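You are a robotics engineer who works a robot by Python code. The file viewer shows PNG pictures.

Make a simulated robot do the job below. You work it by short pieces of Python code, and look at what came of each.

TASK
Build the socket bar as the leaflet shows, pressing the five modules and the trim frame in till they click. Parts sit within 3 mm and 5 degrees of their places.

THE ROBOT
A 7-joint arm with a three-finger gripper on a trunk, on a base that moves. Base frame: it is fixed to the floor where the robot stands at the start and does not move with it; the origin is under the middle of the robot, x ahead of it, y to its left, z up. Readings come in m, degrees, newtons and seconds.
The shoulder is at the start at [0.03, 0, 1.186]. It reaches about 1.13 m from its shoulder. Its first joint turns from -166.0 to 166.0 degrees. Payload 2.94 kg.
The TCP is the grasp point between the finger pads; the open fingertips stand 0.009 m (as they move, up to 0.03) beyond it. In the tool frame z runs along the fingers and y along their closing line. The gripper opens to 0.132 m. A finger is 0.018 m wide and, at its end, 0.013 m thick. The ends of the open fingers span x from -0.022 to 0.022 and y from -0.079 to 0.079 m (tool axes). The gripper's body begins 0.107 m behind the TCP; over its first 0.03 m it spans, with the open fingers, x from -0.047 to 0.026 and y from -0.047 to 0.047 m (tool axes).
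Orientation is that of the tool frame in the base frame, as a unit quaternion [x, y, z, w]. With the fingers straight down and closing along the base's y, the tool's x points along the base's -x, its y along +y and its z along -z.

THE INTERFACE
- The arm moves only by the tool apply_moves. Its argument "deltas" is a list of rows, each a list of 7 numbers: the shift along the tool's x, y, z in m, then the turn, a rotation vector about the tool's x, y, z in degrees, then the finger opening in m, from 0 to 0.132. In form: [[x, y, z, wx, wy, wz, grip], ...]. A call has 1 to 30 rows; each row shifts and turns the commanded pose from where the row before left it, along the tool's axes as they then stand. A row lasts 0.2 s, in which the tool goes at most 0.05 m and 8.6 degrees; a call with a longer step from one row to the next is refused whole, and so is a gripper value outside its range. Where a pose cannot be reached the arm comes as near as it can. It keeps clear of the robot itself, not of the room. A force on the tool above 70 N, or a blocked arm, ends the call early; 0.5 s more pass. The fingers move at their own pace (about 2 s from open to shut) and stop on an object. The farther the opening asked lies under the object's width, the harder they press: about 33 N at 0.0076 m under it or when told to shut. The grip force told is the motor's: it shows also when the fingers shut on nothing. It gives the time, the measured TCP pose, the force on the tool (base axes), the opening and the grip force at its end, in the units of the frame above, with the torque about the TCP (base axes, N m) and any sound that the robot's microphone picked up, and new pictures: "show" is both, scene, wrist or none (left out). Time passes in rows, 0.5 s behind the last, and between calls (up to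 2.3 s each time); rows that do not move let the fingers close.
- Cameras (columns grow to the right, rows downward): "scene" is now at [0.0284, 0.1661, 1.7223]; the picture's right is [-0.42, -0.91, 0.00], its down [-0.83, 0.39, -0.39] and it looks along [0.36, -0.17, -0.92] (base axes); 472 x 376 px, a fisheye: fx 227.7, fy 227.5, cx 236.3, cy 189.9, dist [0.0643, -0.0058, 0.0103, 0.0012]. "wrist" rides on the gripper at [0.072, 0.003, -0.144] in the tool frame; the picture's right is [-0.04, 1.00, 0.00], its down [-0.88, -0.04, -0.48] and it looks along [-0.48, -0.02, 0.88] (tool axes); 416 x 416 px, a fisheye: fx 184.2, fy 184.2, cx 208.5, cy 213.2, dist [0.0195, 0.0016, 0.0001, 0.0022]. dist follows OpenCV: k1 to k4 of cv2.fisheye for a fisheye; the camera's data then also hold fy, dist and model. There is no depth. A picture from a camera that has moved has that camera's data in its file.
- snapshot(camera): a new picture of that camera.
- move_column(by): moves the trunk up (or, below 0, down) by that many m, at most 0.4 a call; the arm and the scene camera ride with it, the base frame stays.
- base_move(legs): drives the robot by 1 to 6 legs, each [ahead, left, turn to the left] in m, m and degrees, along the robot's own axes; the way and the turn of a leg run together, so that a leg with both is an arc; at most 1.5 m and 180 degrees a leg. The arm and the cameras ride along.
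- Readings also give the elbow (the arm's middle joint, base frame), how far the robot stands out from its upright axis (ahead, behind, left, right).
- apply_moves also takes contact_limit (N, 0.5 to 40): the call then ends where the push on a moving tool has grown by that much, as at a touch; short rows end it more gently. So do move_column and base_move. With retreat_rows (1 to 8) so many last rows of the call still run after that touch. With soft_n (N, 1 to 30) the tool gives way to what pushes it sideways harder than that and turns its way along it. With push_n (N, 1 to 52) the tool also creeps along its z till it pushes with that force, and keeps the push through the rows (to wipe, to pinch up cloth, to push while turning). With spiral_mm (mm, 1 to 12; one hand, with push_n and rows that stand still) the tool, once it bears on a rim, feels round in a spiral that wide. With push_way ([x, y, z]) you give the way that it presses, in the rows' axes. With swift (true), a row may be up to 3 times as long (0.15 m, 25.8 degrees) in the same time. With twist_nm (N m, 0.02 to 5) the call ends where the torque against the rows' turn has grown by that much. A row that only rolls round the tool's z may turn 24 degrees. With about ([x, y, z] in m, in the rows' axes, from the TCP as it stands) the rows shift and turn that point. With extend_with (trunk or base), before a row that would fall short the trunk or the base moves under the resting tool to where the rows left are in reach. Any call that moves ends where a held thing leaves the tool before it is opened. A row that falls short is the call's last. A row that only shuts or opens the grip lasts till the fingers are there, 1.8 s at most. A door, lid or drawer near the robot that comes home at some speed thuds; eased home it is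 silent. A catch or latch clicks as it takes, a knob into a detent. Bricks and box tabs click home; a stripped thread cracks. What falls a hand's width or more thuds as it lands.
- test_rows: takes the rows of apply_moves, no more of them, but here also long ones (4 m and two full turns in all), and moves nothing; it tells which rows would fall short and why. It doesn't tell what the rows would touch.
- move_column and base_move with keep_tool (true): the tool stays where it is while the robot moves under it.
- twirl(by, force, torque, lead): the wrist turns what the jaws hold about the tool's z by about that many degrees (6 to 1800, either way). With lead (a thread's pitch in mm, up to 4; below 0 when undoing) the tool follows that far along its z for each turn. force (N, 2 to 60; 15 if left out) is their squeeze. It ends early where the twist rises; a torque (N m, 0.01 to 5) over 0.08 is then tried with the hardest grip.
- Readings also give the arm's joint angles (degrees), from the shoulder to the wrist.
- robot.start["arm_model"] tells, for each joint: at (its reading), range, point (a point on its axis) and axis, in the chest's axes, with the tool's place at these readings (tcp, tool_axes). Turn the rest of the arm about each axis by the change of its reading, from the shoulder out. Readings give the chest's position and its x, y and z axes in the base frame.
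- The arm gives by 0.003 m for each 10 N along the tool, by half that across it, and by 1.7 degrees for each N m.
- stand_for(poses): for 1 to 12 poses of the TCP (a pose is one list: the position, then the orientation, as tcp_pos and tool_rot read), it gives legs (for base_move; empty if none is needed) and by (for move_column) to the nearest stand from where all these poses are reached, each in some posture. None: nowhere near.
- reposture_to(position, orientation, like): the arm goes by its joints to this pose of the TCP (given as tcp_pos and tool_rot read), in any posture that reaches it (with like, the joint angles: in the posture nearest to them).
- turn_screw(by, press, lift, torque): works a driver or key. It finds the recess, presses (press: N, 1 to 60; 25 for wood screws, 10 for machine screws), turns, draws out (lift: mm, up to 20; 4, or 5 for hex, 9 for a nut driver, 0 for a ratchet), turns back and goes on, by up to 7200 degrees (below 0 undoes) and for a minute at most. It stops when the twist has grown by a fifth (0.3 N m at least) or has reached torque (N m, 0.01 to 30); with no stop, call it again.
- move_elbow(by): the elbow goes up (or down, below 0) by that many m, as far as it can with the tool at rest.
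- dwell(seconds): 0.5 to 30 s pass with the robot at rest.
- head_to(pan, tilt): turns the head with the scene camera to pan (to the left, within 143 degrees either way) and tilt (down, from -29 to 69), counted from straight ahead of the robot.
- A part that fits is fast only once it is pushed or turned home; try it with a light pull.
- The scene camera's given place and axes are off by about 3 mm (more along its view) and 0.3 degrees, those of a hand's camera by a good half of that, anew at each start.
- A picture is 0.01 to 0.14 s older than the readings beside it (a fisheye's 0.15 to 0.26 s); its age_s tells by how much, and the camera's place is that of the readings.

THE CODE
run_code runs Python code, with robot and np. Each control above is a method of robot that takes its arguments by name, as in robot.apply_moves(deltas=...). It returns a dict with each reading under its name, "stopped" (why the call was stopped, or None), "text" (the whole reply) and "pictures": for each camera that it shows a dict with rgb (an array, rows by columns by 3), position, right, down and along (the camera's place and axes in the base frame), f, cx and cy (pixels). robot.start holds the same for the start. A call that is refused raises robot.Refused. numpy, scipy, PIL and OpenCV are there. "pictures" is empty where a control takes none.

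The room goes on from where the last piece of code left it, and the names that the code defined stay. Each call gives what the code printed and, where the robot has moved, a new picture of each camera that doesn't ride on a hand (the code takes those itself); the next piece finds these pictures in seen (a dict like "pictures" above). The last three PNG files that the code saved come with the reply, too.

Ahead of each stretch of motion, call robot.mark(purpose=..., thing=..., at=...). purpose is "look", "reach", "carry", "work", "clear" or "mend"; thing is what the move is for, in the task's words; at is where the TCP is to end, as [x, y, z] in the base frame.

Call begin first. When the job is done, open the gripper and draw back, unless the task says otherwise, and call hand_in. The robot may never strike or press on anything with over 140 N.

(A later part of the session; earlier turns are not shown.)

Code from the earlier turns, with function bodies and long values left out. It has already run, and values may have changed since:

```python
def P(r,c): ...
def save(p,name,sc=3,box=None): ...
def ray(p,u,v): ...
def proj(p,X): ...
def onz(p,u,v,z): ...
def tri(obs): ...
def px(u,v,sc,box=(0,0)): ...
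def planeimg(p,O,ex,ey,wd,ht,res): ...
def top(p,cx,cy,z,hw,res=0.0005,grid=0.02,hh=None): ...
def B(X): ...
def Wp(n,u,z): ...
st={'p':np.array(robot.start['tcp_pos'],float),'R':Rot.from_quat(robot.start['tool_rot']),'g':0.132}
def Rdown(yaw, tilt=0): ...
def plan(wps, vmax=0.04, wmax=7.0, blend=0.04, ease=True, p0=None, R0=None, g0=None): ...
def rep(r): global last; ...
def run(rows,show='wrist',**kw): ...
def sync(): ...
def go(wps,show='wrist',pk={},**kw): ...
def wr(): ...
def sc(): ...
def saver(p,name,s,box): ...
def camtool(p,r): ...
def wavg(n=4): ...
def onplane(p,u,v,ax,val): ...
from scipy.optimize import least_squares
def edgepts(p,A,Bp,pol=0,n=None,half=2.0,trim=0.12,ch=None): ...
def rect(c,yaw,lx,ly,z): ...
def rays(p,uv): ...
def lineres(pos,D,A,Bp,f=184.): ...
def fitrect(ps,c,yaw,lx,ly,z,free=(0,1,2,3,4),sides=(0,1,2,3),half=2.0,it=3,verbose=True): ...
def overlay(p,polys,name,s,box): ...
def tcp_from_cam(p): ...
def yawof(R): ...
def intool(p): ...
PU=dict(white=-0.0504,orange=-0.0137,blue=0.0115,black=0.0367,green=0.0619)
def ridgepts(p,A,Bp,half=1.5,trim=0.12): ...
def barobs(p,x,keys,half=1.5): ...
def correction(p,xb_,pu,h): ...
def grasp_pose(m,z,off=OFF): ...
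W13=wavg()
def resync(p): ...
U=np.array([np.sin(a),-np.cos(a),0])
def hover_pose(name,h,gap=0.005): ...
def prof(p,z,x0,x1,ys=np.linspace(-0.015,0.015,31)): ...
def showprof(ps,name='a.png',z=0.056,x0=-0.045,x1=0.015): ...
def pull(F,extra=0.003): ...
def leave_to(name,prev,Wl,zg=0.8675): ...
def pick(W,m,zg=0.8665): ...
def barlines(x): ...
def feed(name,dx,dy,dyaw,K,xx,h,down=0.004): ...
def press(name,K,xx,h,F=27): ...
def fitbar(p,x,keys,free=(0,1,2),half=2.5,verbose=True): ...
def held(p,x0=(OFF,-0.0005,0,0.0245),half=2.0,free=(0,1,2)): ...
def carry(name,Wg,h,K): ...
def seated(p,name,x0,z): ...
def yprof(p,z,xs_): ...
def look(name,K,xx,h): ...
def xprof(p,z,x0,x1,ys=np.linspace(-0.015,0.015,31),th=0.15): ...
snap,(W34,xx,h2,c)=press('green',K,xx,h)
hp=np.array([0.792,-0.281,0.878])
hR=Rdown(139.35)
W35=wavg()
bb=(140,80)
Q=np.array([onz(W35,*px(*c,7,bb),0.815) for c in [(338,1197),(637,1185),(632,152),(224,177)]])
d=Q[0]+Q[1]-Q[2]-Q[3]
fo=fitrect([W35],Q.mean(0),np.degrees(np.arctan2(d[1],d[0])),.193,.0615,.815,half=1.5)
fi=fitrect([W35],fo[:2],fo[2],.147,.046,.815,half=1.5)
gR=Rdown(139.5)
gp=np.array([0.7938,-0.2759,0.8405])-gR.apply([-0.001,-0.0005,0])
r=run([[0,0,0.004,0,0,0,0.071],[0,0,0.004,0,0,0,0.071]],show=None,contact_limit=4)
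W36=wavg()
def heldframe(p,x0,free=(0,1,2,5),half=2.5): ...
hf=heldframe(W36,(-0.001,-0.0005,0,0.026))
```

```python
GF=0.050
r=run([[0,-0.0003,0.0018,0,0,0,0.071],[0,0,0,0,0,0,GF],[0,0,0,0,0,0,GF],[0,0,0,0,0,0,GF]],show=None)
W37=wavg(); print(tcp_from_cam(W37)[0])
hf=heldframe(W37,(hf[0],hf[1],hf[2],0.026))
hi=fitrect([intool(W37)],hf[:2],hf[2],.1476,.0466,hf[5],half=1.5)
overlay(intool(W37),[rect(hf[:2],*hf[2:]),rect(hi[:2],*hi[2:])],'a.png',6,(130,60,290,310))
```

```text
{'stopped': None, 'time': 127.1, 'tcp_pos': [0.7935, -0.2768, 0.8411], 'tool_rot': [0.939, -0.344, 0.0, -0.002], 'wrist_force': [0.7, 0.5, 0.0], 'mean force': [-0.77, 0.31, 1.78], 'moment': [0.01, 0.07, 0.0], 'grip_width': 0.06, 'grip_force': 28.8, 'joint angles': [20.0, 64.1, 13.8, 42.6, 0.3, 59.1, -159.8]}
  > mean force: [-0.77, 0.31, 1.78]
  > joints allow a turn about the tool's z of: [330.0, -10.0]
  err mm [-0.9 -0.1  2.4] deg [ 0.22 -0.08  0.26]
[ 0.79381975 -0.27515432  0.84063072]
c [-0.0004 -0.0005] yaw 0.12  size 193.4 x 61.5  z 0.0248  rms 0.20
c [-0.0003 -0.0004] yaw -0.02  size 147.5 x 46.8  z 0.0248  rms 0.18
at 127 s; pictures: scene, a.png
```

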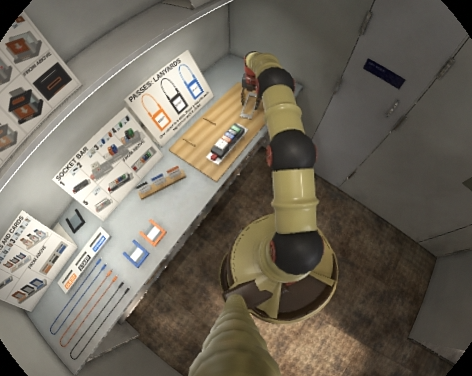

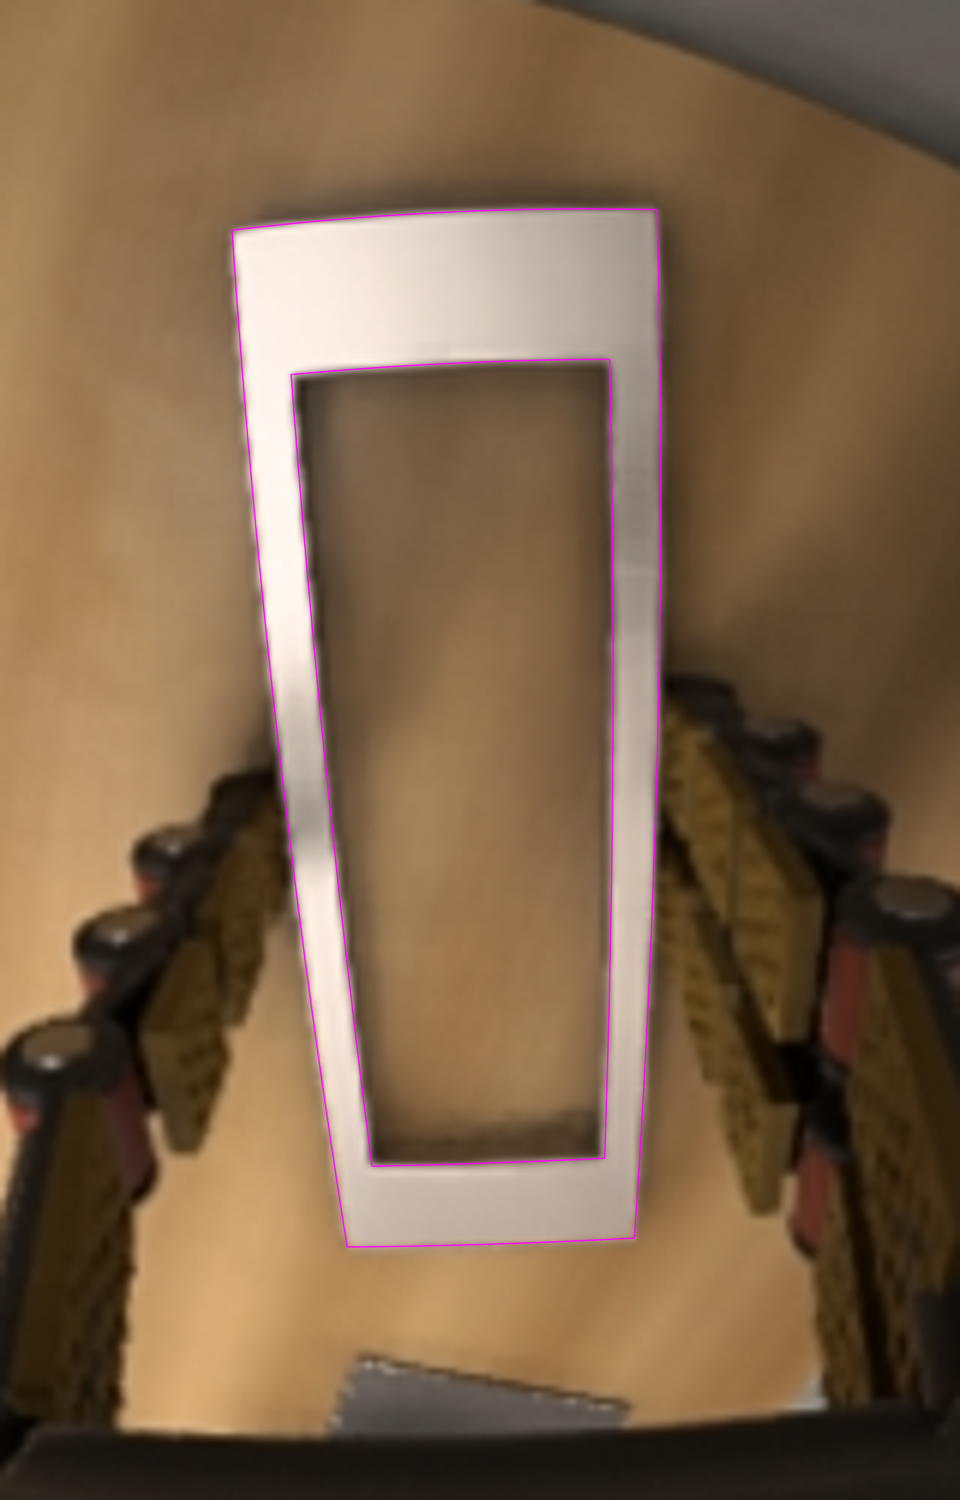

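```python
resync(W37)
Ri=Rdown(119.7); t=np.array([0.6161,-0.0686,0.8955])-Ri.apply([hf[0],hf[1],0])
robot.mark(purpose='carry',thing='trim frame',at=[float(t[0]),float(t[1]),0.879])
wps=[(st['p']*[1,1,0]+[-0.003,0.003,0.895],Rdown(138),GF),(np.array([0.72,-0.2,0.912]),Rdown(128),GF),(t+U*0.004+[0,0,0.014],Rdown(120),GF),(t,Ri,GF)]
r=go(wps,show=None,pk=dict(blend=0.02,vmax=0.022))
r=robot.dwell(seconds=0.5);rep(r)
W38=wavg(); print(tcp_from_cam(W38)[0],yawof(tcp_from_cam(W38)[1]))
hf=heldframe(W38,(hf[0],hf[1],hf[2],hf[5]),half=1.5)
hi=fitrect([intool(W38)],hf[:2],hf[2],.1476,.0466,hf[5],half=1.5)
save(W38,'a.png',7,(140,70,280,290))
```

```text
{'stopped': None, 'time': 132.0, 'tcp_pos': [0.6161, -0.0702, 0.897], 'tool_rot': [0.865, -0.501, 0.002, -0.002], 'wrist_force': [0.2, -0.1, -1.4], 'moment': [-0.02, -0.02, 0.01], 'grip_width': 0.06, 'grip_force': 28.2, 'joint angles': [7.1, 24.3, 33.2, 85.8, 0.4, 36.2, -127.2]}
  > joints allow a turn about the tool's z of: [290.0, -40.0]
  err mm [ 0.2 -1.   1.5] deg [ 0.08 -0.31  0.14]
{'stopped': None, 'time': 132.5, 'tcp_pos': [0.6164, -0.0706, 0.8971], 'tool_rot': [0.865, -0.501, 0.002, -0.002], 'wrist_force': [0.4, 0.1, -0.2], 'mean force': [0.5, 0.04, -0.26], 'moment': [-0.02, -0.01, -0.04], 'grip_width': 0.06, 'grip_force': 28.5, 'joint angles': [7.1, 24.3, 33.2, 85.7, 0.4, 36.3, -127.2]}
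  > mean force: [0.5, 0.04, -0.26]
[ 0.61537012 -0.07143294  0.89669625] 119.77568741968541
c [-0.0006 -0.0005] yaw 0.13  size 193.4 x 61.5  z 0.0249  rms 0.22
c [-0.0005 -0.0008] yaw 0.21  size 147.5 x 46.1  z 0.0249  rms 0.25
at 133 s; pictures: scene, a.png
```

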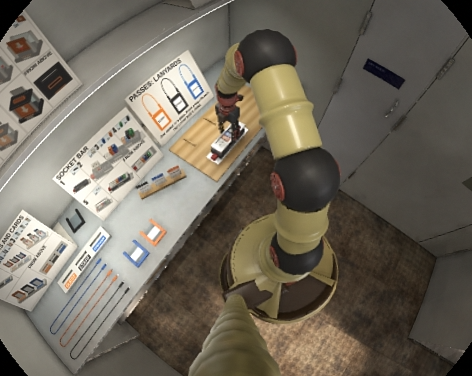

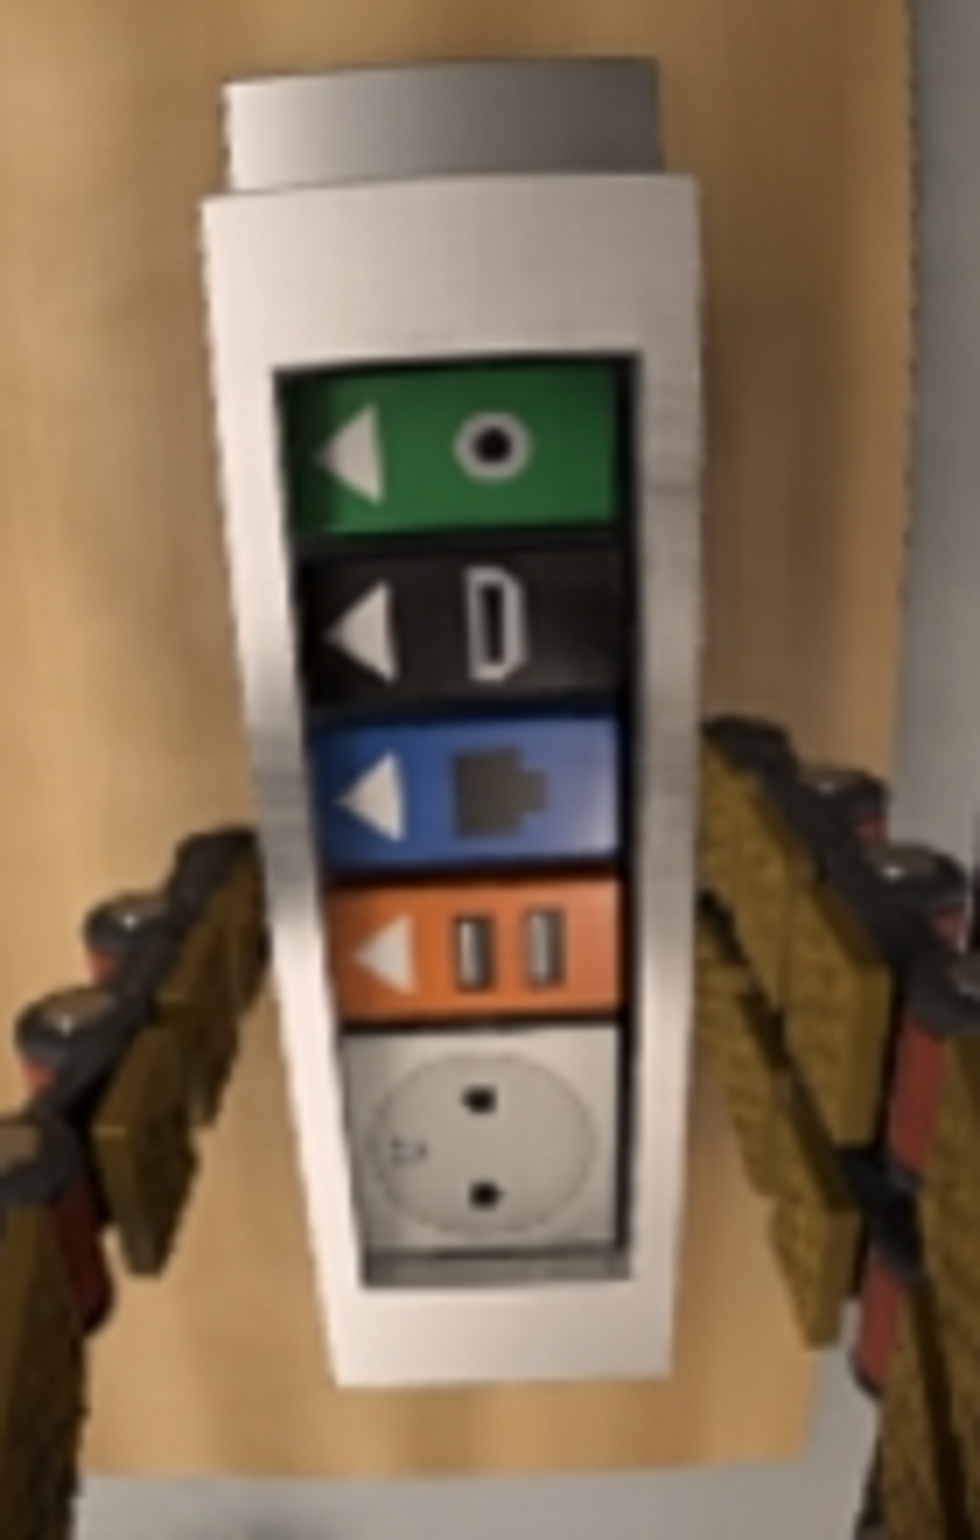

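```python
q=intool(W38)
# module block, fitted by its outer and inner edges (tool frame)
def blocklines(x):
    c=np.array([x[0],x[1],x[3]]);a=np.radians(x[2]);u=np.array([np.cos(a),np.sin(a),0]);n=np.array([-u[1],u[0],0]);o={}
    for nm,w in (('white',.045),('orange',.022),('blue',.022),('green',.022)):
        m=c+u*PU[nm]
        o[nm+'N']=(m+u*w/2-n*.012,m+u*w/2+n*.022);o[nm+'F']=(m-u*w/2-n*.012,m-u*w/2+n*.022)
        o[nm+'R']=(m-u*w/2+n*.0225,m+u*w/2+n*.0225);o[nm+'L']=(m-u*w/2-n*.0225,m+u*w/2-n*.0225)
    return o
def fitblock(q,x,keys,free=(0,1,2,3),half=1.5):
    x=np.array(x,float);free=list(free)
    for it in range(3):
        Ls=blocklines(x);D={k:rays(q,edgepts(q,*Ls[k],half=half if it==0 else 1.1)) for k in keys}
        def f(y):
            xx=x.copy();xx[free]=y;Ls=blocklines(xx);return np.concatenate([lineres(q['position'],D[k],*Ls[k]) for k in keys])
        o=least_squares(f,x[free],loss='soft_l1',f_scale=0.2,x_scale=np.array([1e-3,1e-3,1,1e-3])[free]);x[free]=o.x
    Ls=blocklines(x);print(x.round(4),{k:round(float(np.mean(lineres(q['position'],D[k],*Ls[k]))),2) for k in keys if len(D[k])})
    return x
keys=[n+s for n in ('white','orange','blue','green') for s in 'NFR' if n+s!='whiteF']
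xk=fitblock(q,[-0.0015,-0.0015,0,0.038],keys)
overlay(q,[list(blocklines(xk)[k]) for k in blocklines(xk)]+[rect(hi[:2],*hi[2:])],'a.png',11,(170,112,245,262))
for xs_ in (np.linspace(0.053,0.068,15),np.linspace(0.003,0.018,15),np.linspace(-0.022,-0.008,15),np.linspace(-0.066,-0.034,15)): yprof(W38,xk[3],xs_)
xprof(W38,xk[3],0.045,0.085,ys=np.linspace(0.008,0.018,15))
```

```text
[-0.0011 -0.0025 -0.0516  0.0344] {'whiteN': 0.18, 'whiteR': 0.03, 'orangeN': 0.27, 'orangeF': -0.26, 'orangeR': 0.0, 'blueN': 0.05, 'blueF': -0.78, 'blueR': -0.11, 'greenF': -0.03, 'greenR': 0.18}
[(-35.2, -0.5), (-33.0, 6.9), (-31.0, -0.5), (-25.1, -9.4), (-22.1, 0.4), (-17.3, 2.7), (-13.5, 1.2), (-11.6, -4.5), (-0.6, 1.4), (1.9, -1.0), (5.9, 1.2), (8.2, -1.5), (20.4, -2.2), (23.3, 4.7), (31.9, -3.4), (37.5, 0.4)]
[(-44.6, -0.6), (-38.6, -0.4), (-33.3, 1.2), (-25.3, -3.7), (-17.7, 2.1), (-13.8, 1.7), (-11.9, -4.4), (-9.5, 0.5), (-3.8, -1.6), (6.0, 0.9), (9.5, 0.9), (16.6, 0.7), (19.9, -7.2), (23.2, 3.7), (31.9, -2.8), (40.8, -0.7)]
[(-40.5, 0.9), (-38.7, -0.7), (-36.5, 0.7), (-33.3, 7.9), (-27.5, 0.6), (-25.5, -7.8), (-22.7, 0.7), (-17.2, 1.8), (-14.6, 1.1), (-11.8, -2.9), (-5.4, -2.1), (-3.9, 3.4), (-2.3, -3.3), (1.2, 2.9), (4.9, -1.0), (7.3, 1.4), (9.1, -3.2), (12.0, 3.4), (13.7, -0.4), (20.0, -6.8), (23.7, 6.7), (25.6, -1.3), (31.8, -6.6), (38.4, 1.3)]
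[(-44.6, 0.5), (-42.9, 0.4), (-33.3, 5.1), (-25.4, -6.8), (-23.3, 1.4), (-16.3, 0.9), (-11.7, 0.5), (-4.8, -1.7), (0.0, 1.9), (16.3, 0.5), (20.1, -8.1), (22.9, 6.3), (26.3, -0.7), (31.7, -5.1), (42.5, -0.5), (44.5, -0.6)]
[(45.7, -0.49), (47.2, 0.28), (48.4, -0.45), (49.9, 1.23), (63.2, -0.24), (67.8, -0.15), (71.2, -0.82), (73.4, 4.52), (75.0, -0.49)]
at 133 s; pictures: a.png
```

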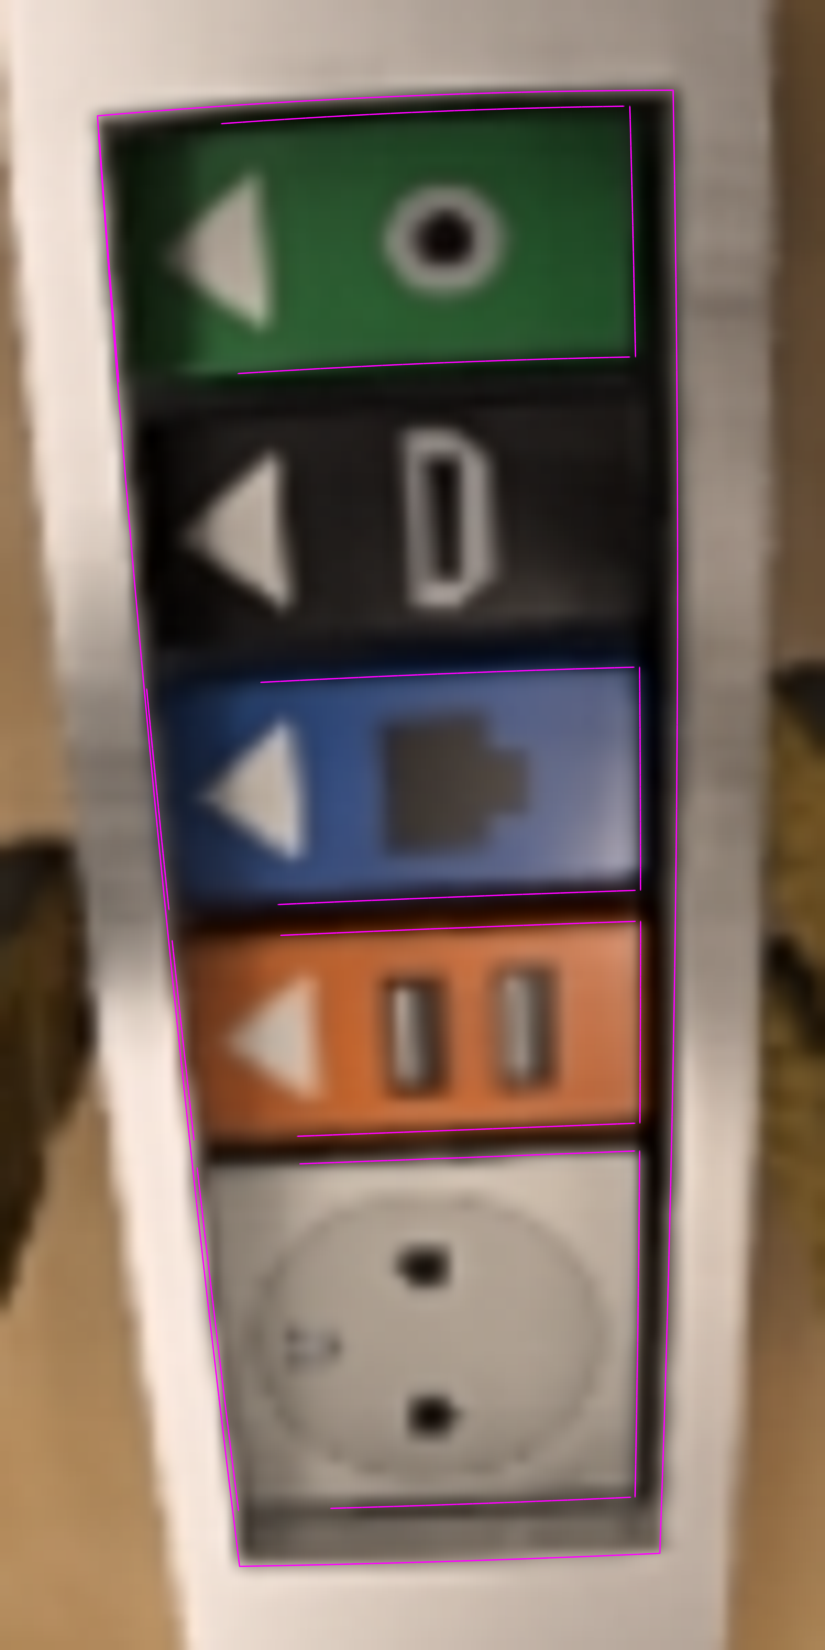

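```python
robot.mark(purpose='work',thing='trim frame',at=[0.617,-0.069,0.879])
r=run([[-0.0007,-0.0013,0.0,0,0,0,GF]],show=None)
r=run([[0,0,0,0,0,0,GF]]*8,show=None,push_n=6); sync()
W39=wavg(); print(tcp_from_cam(W39)[0])
hf2=heldframe(W39,(hf[0],hf[1],hf[2],hf[5]),half=1.5)
save(W39,'a.png',7,(140,70,280,290))
```

```text
{'stopped': None, 'time': 133.0, 'tcp_pos': [0.6172, -0.069, 0.8965], 'tool_rot': [0.865, -0.501, 0.002, -0.002], 'wrist_force': [0.0, -0.1, -0.7], 'moment': [0.01, 0.03, 0.04], 'grip_width': 0.06, 'grip_force': 28.6, 'joint angles': [6.9, 24.3, 33.2, 85.7, 0.4, 36.3, -127.0]}
  > joints allow a turn about the tool's z of: [290.0, -40.0]
  err mm [ 0.5 -1.   1. ] deg [ 0.08 -0.31  0.14]
{'stopped': None, 'time': 135.2, 'tcp_pos': [0.6168, -0.0701, 0.8799], 'tool_rot': [0.865, -0.501, 0.0, -0.002], 'wrist_force': [-0.9, 0.4, 3.0], 'mean force': [-0.1, 0.02, -0.02], 'moment': [0.01, -0.11, -0.02], 'grip_width': 0.06, 'grip_force': 28.6, 'joint angles': [6.9, 25.9, 33.8, 84.9, 0.4, 35.0, -127.0], 'heard': 'snap'}
  > mean force: [-0.1, 0.02, -0.02]
  > joints allow a turn about the tool's z of: [290.0, -40.0]
  > heard: snap
  err mm [  0.1  -2.1 -15.6] deg [ 0.2  -0.12  0.14]
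[ 0.61569666 -0.06905052  0.87920589]
c [-0.0006 -0.0005] yaw 0.14  size 193.4 x 61.5  z 0.0250  rms 0.21
at 135 s; pictures: scene, a.png
```

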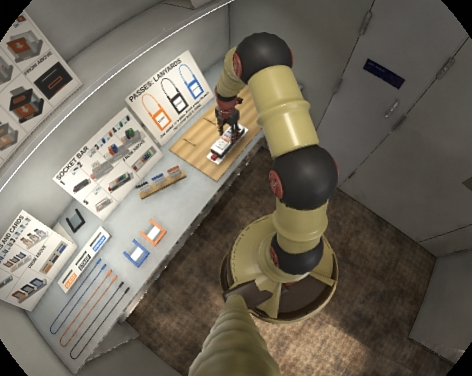

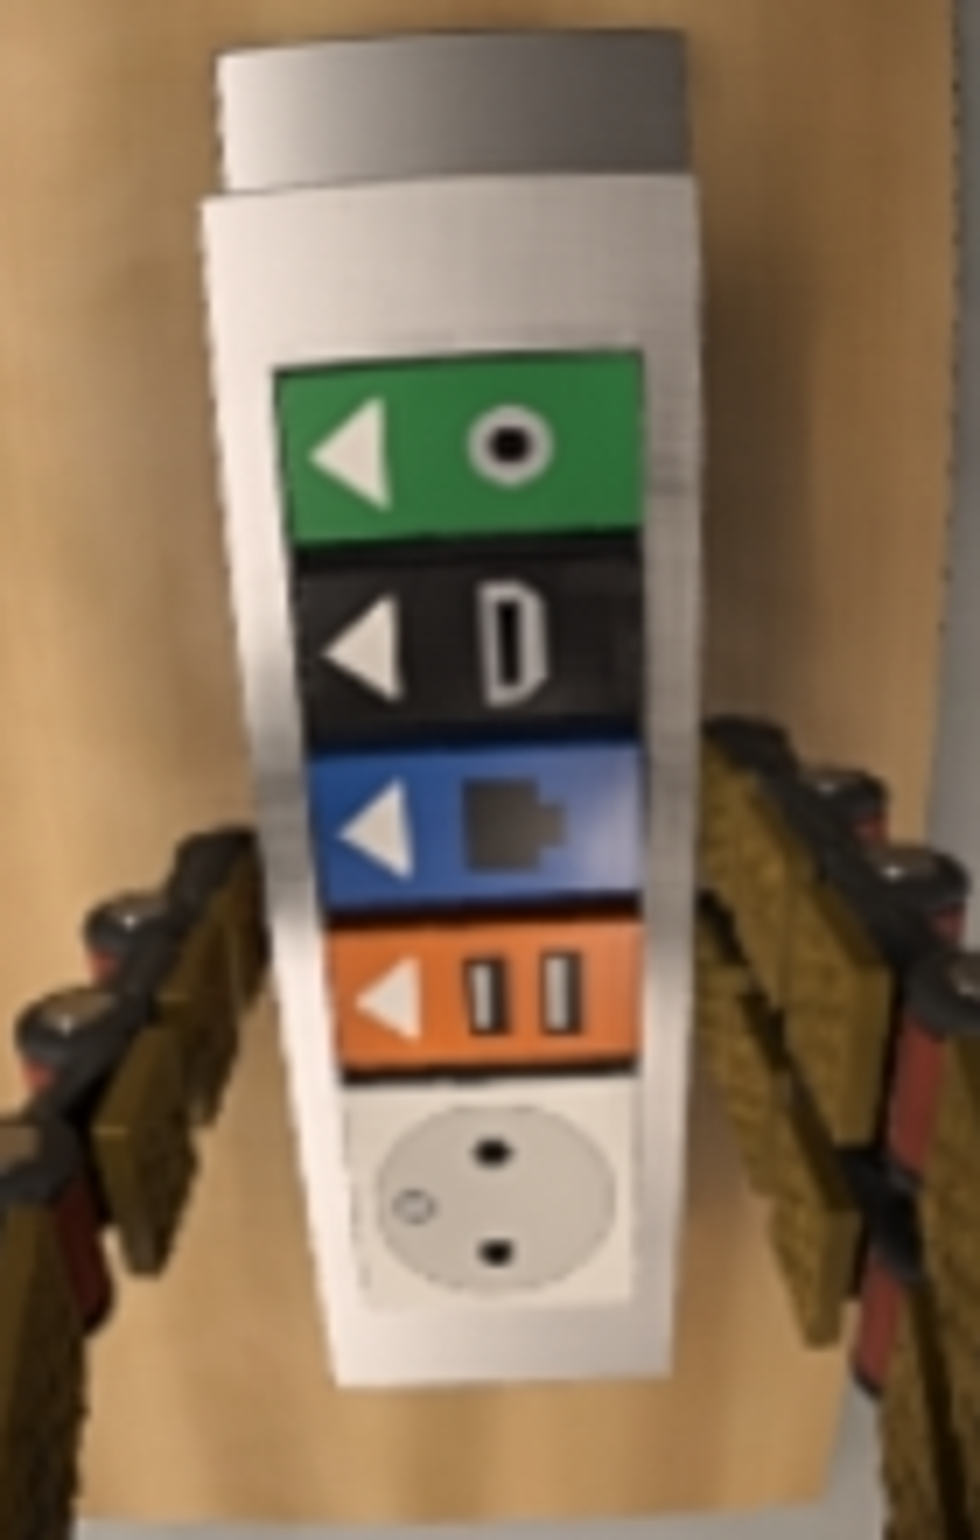

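```python
r=run([[0,0,0,0,0,0,GF]]*6,show=None,push_n=22); sync()
W40=wavg(); print(tcp_from_cam(W40)[0]); heldframe(W40,(hf[0],hf[1],hf[2],hf[5]),half=1.5)
xk2=fitblock(intool(W40),[-0.0005,-0.0007,0,0.018],keys,half=2.5)
d=r['wrist_force'][2]*0.0005+0.0015
r=run([[0,0,-d/4,0,0,0,GF]]*4+[[0,0,0,0,0,0,GF]]*3,show=None); sync()
W41=wavg(); print(tcp_from_cam(W41)[0]); heldframe(W41,(hf[0],hf[1],hf[2],hf[5]),half=1.5)
xk3=fitblock(intool(W41),xk2,keys)
save(W41,'a.png',7,(140,70,280,290))
```

```text
{'stopped': None, 'time': 136.6, 'tcp_pos': [0.6168, -0.0701, 0.8799], 'tool_rot': [0.865, -0.501, 0.001, -0.001], 'wrist_force': [-6.2, 0.5, 20.5], 'mean force': [-4.2, 0.88, 19.29], 'moment': [0.02, 0.16, 0.0], 'grip_width': 0.06, 'grip_force': 29.0, 'joint angles': [6.9, 26.6, 33.6, 84.3, 0.3, 35.3, -127.0]}
  > mean force: [-4.2, 0.88, 19.29]
  > joints allow a turn about the tool's z of: [290.0, -40.0]
  err mm [0. 0. 0.] deg [-0.16 -0.04 -0.  ]
[ 0.61572952 -0.06899157  0.87918003]
c [-0.0006 -0.0005] yaw 0.14  size 193.4 x 61.5  z 0.0249  rms 0.22
[ 3.000e-04 -9.000e-04  6.502e-01  1.580e-02] {'whiteN': -0.07, 'whiteR': -0.17, 'orangeN': 0.03, 'orangeF': -0.17, 'orangeR': 0.56, 'blueN': 0.24, 'blueF': -0.59, 'blueR': -0.76, 'greenN': -0.24, 'greenF': 0.17, 'greenR': 0.12}
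{'stopped': None, 'time': 138.1, 'tcp_pos': [0.6168, -0.0701, 0.8799], 'tool_rot': [0.865, -0.501, 0.001, -0.001], 'wrist_force': [0.7, -2.1, -6.8], 'mean force': [0.53, -1.96, -5.65], 'moment': [-0.02, 0.03, 0.0], 'grip_width': 0.06, 'grip_force': 28.0, 'joint angles': [6.9, 25.7, 33.8, 85.1, 0.3, 34.8, -127.0]}
  > mean force: [0.53, -1.96, -5.65]
  > joints allow a turn about the tool's z of: [290.0, -40.0]
  err mm [  0.    0.  -11.7] deg [0. 0. 0.]
[ 0.61578061 -0.06907752  0.87917465]
c [-0.0006 -0.0005] yaw 0.14  size 193.4 x 61.5  z 0.0249  rms 0.21
[ 3.000e-04 -1.000e-03  5.794e-01  1.580e-02] {'whiteN': -0.09, 'whiteR': -0.15, 'orangeN': 0.06, 'orangeF': -0.17, 'orangeR': 0.6, 'blueN': 0.22, 'blueF': -0.61, 'blueR': -0.88, 'greenN': -0.24, 'greenF': 0.17, 'greenR': 0.09}
at 138 s; pictures: scene, a.png
```

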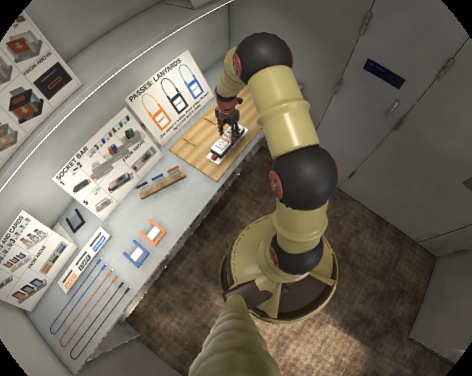

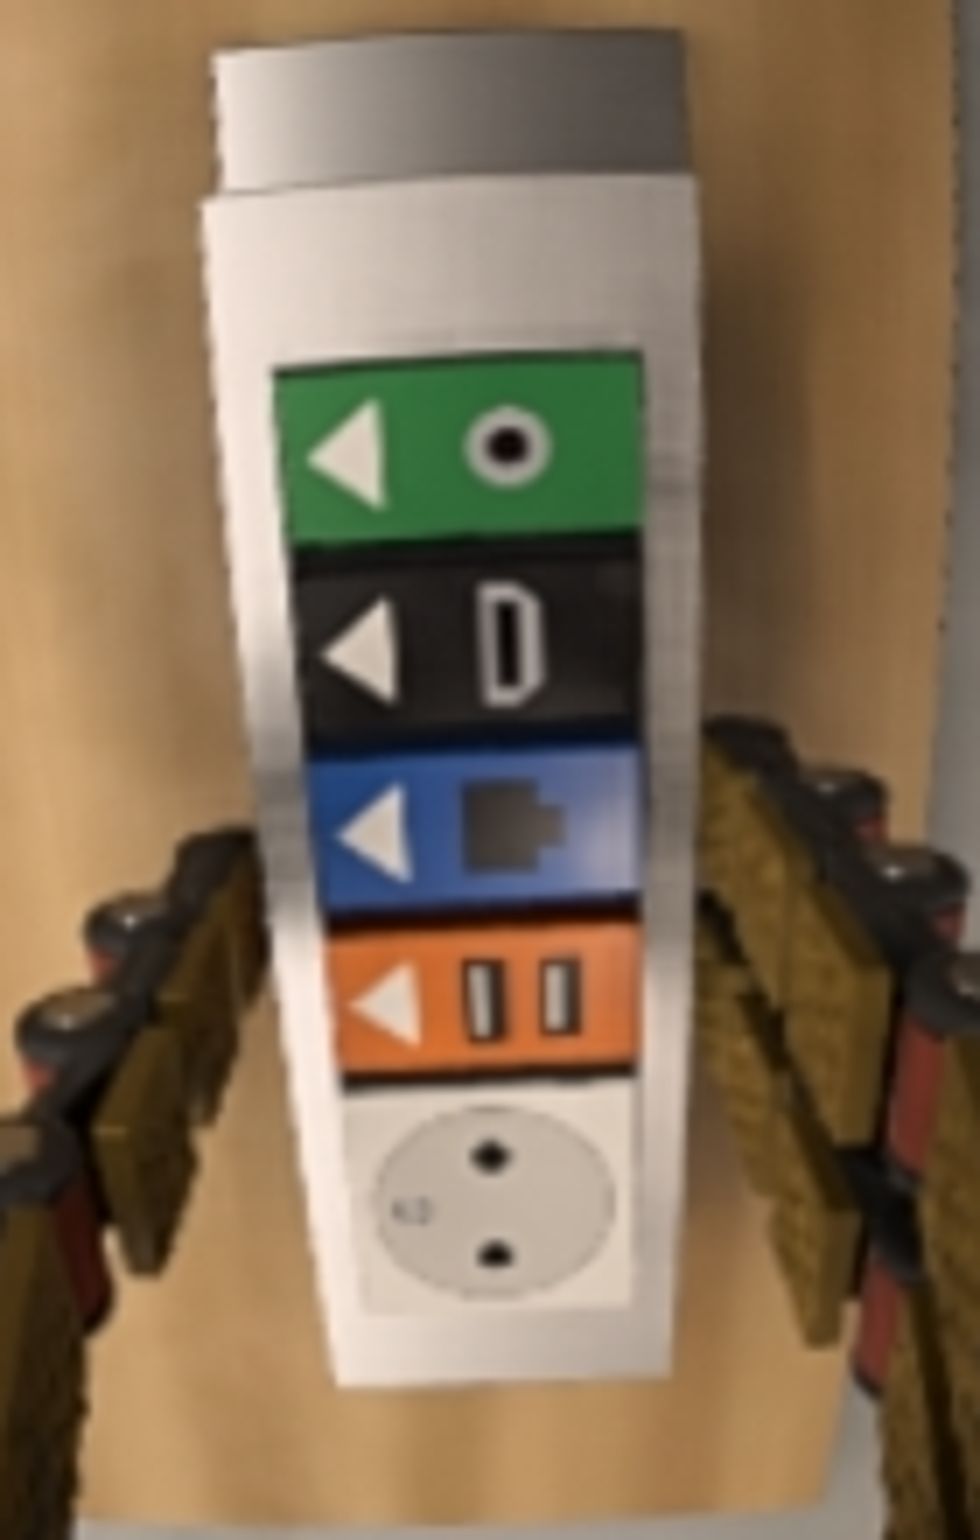

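```python
resync(W41); st['p'][2]+=0.0025
end=np.array([0.57,-0.10,1.0])
robot.mark(purpose='clear',thing='trim frame',at=[float(v) for v in end])
r=run([[0,0,0,0,0,0,0.074]],show=None)
r=go([(st['p']+[0,0,0.04],Rdown(119.7),0.09),(end,Rdown(119.7),0.11)],show=None,pk=dict(blend=0.02,vmax=0.025))
W42=wavg(); S42=sc()
save(W42,'a.png',7,(130,70,280,250)); save(S42,'b.png',8,(160,85,290,190))
fitrect([W42],(0.616,-0.069),119.7,.1934,.0615,.854,half=3)
```

```text
{'stopped': None, 'time': 140.1, 'tcp_pos': [0.617, -0.0697, 0.8796], 'tool_rot': [0.865, -0.501, 0.0, -0.002], 'wrist_force': [0.4, 0.3, 0.5], 'mean force': [-0.08, -1.07, -0.2], 'moment': [0.01, 0.0, -0.01], 'grip_width': 0.074, 'grip_force': 0.0, 'joint angles': [6.8, 26.0, 33.8, 84.9, 0.3, 35.0, -126.9]}
  > mean force: [-0.08, -1.07, -0.2]
  > joints allow a turn about the tool's z of: [290.0, -40.0]
  err mm [ 1.2 -0.6 -2.1] deg [ 0.2  -0.11 -0.  ]
{'stopped': None, 'time': 143.0, 'tcp_pos': [0.5713, -0.0998, 0.9996], 'tool_rot': [0.866, -0.501, 0.003, -0.003], 'wrist_force': [-0.5, -0.3, 0.1], 'moment': [0.05, -0.01, -0.02], 'grip_width': 0.1095, 'grip_force': 0.2, 'joint angles': [10.6, 11.7, 30.9, 93.6, 0.4, 43.1, -130.7]}
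  > joints allow a turn about the tool's z of: [300.0, -40.0]
  err mm [ 1.3  0.2 -0.4] deg [ 0.12 -0.47  0.2 ]
c [ 0.6182 -0.0678] yaw 119.59  size 193.3 x 61.9  z 0.8540  rms 0.32
at 143 s; pictures: scene, a.png, b.png
```

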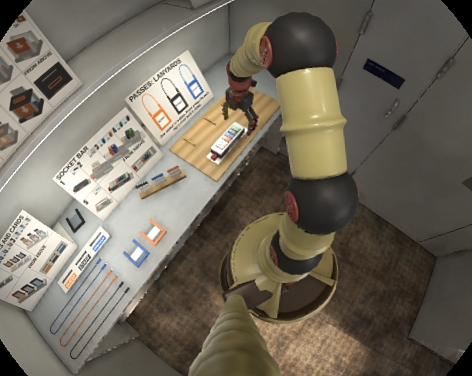

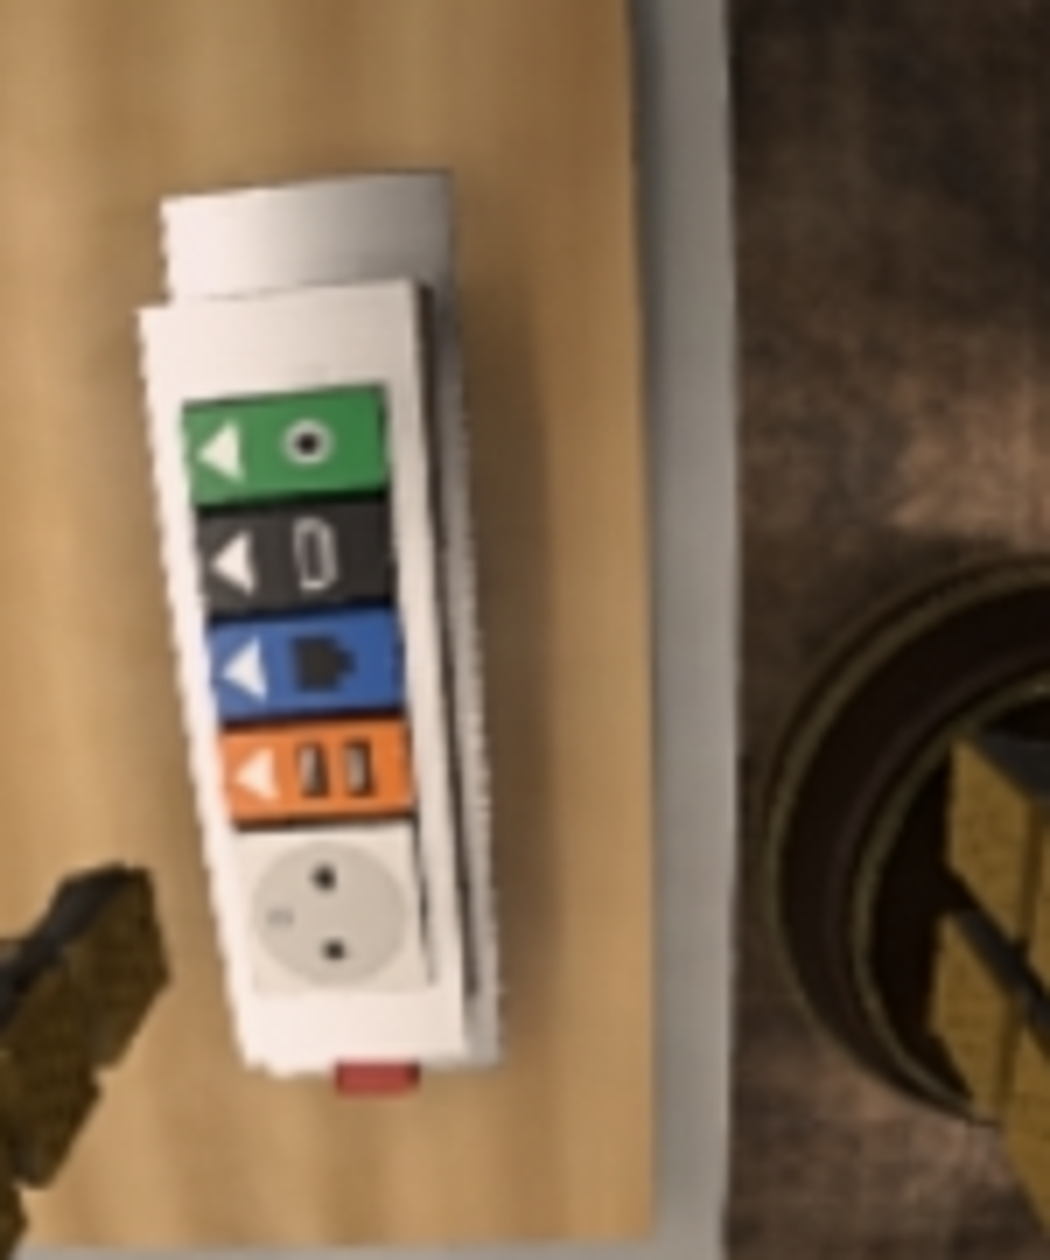

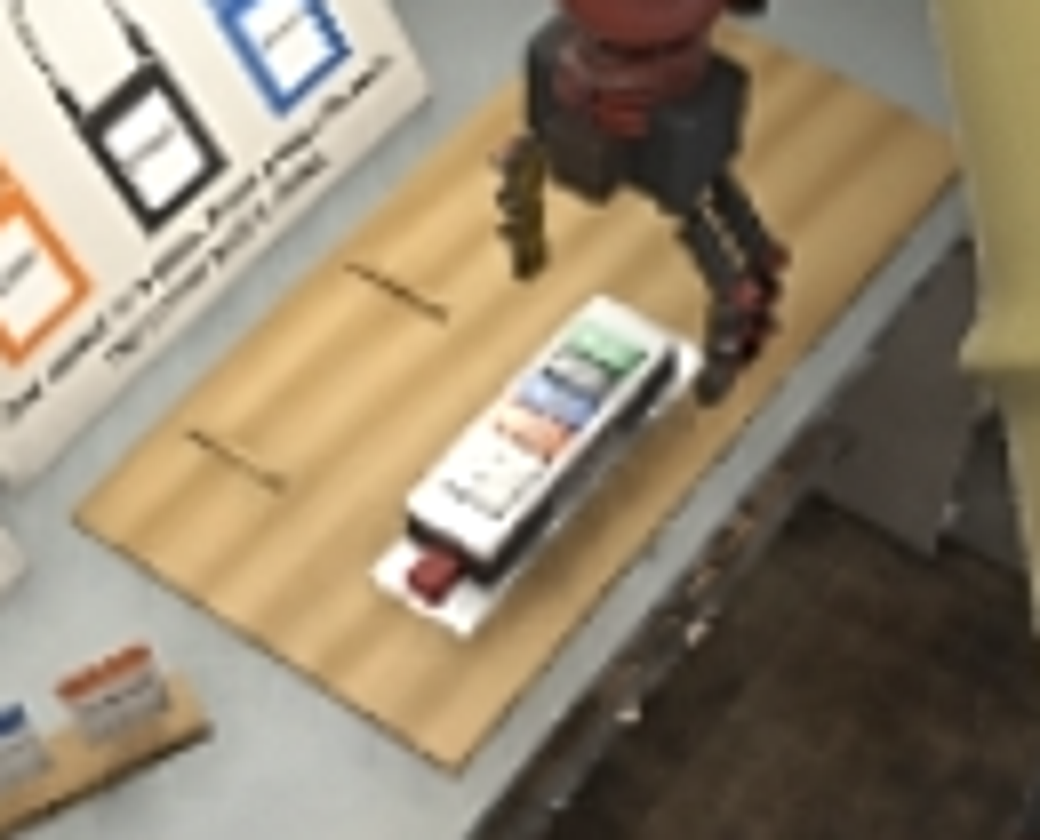

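Request:
hand_in()

```text
Handed in.
```

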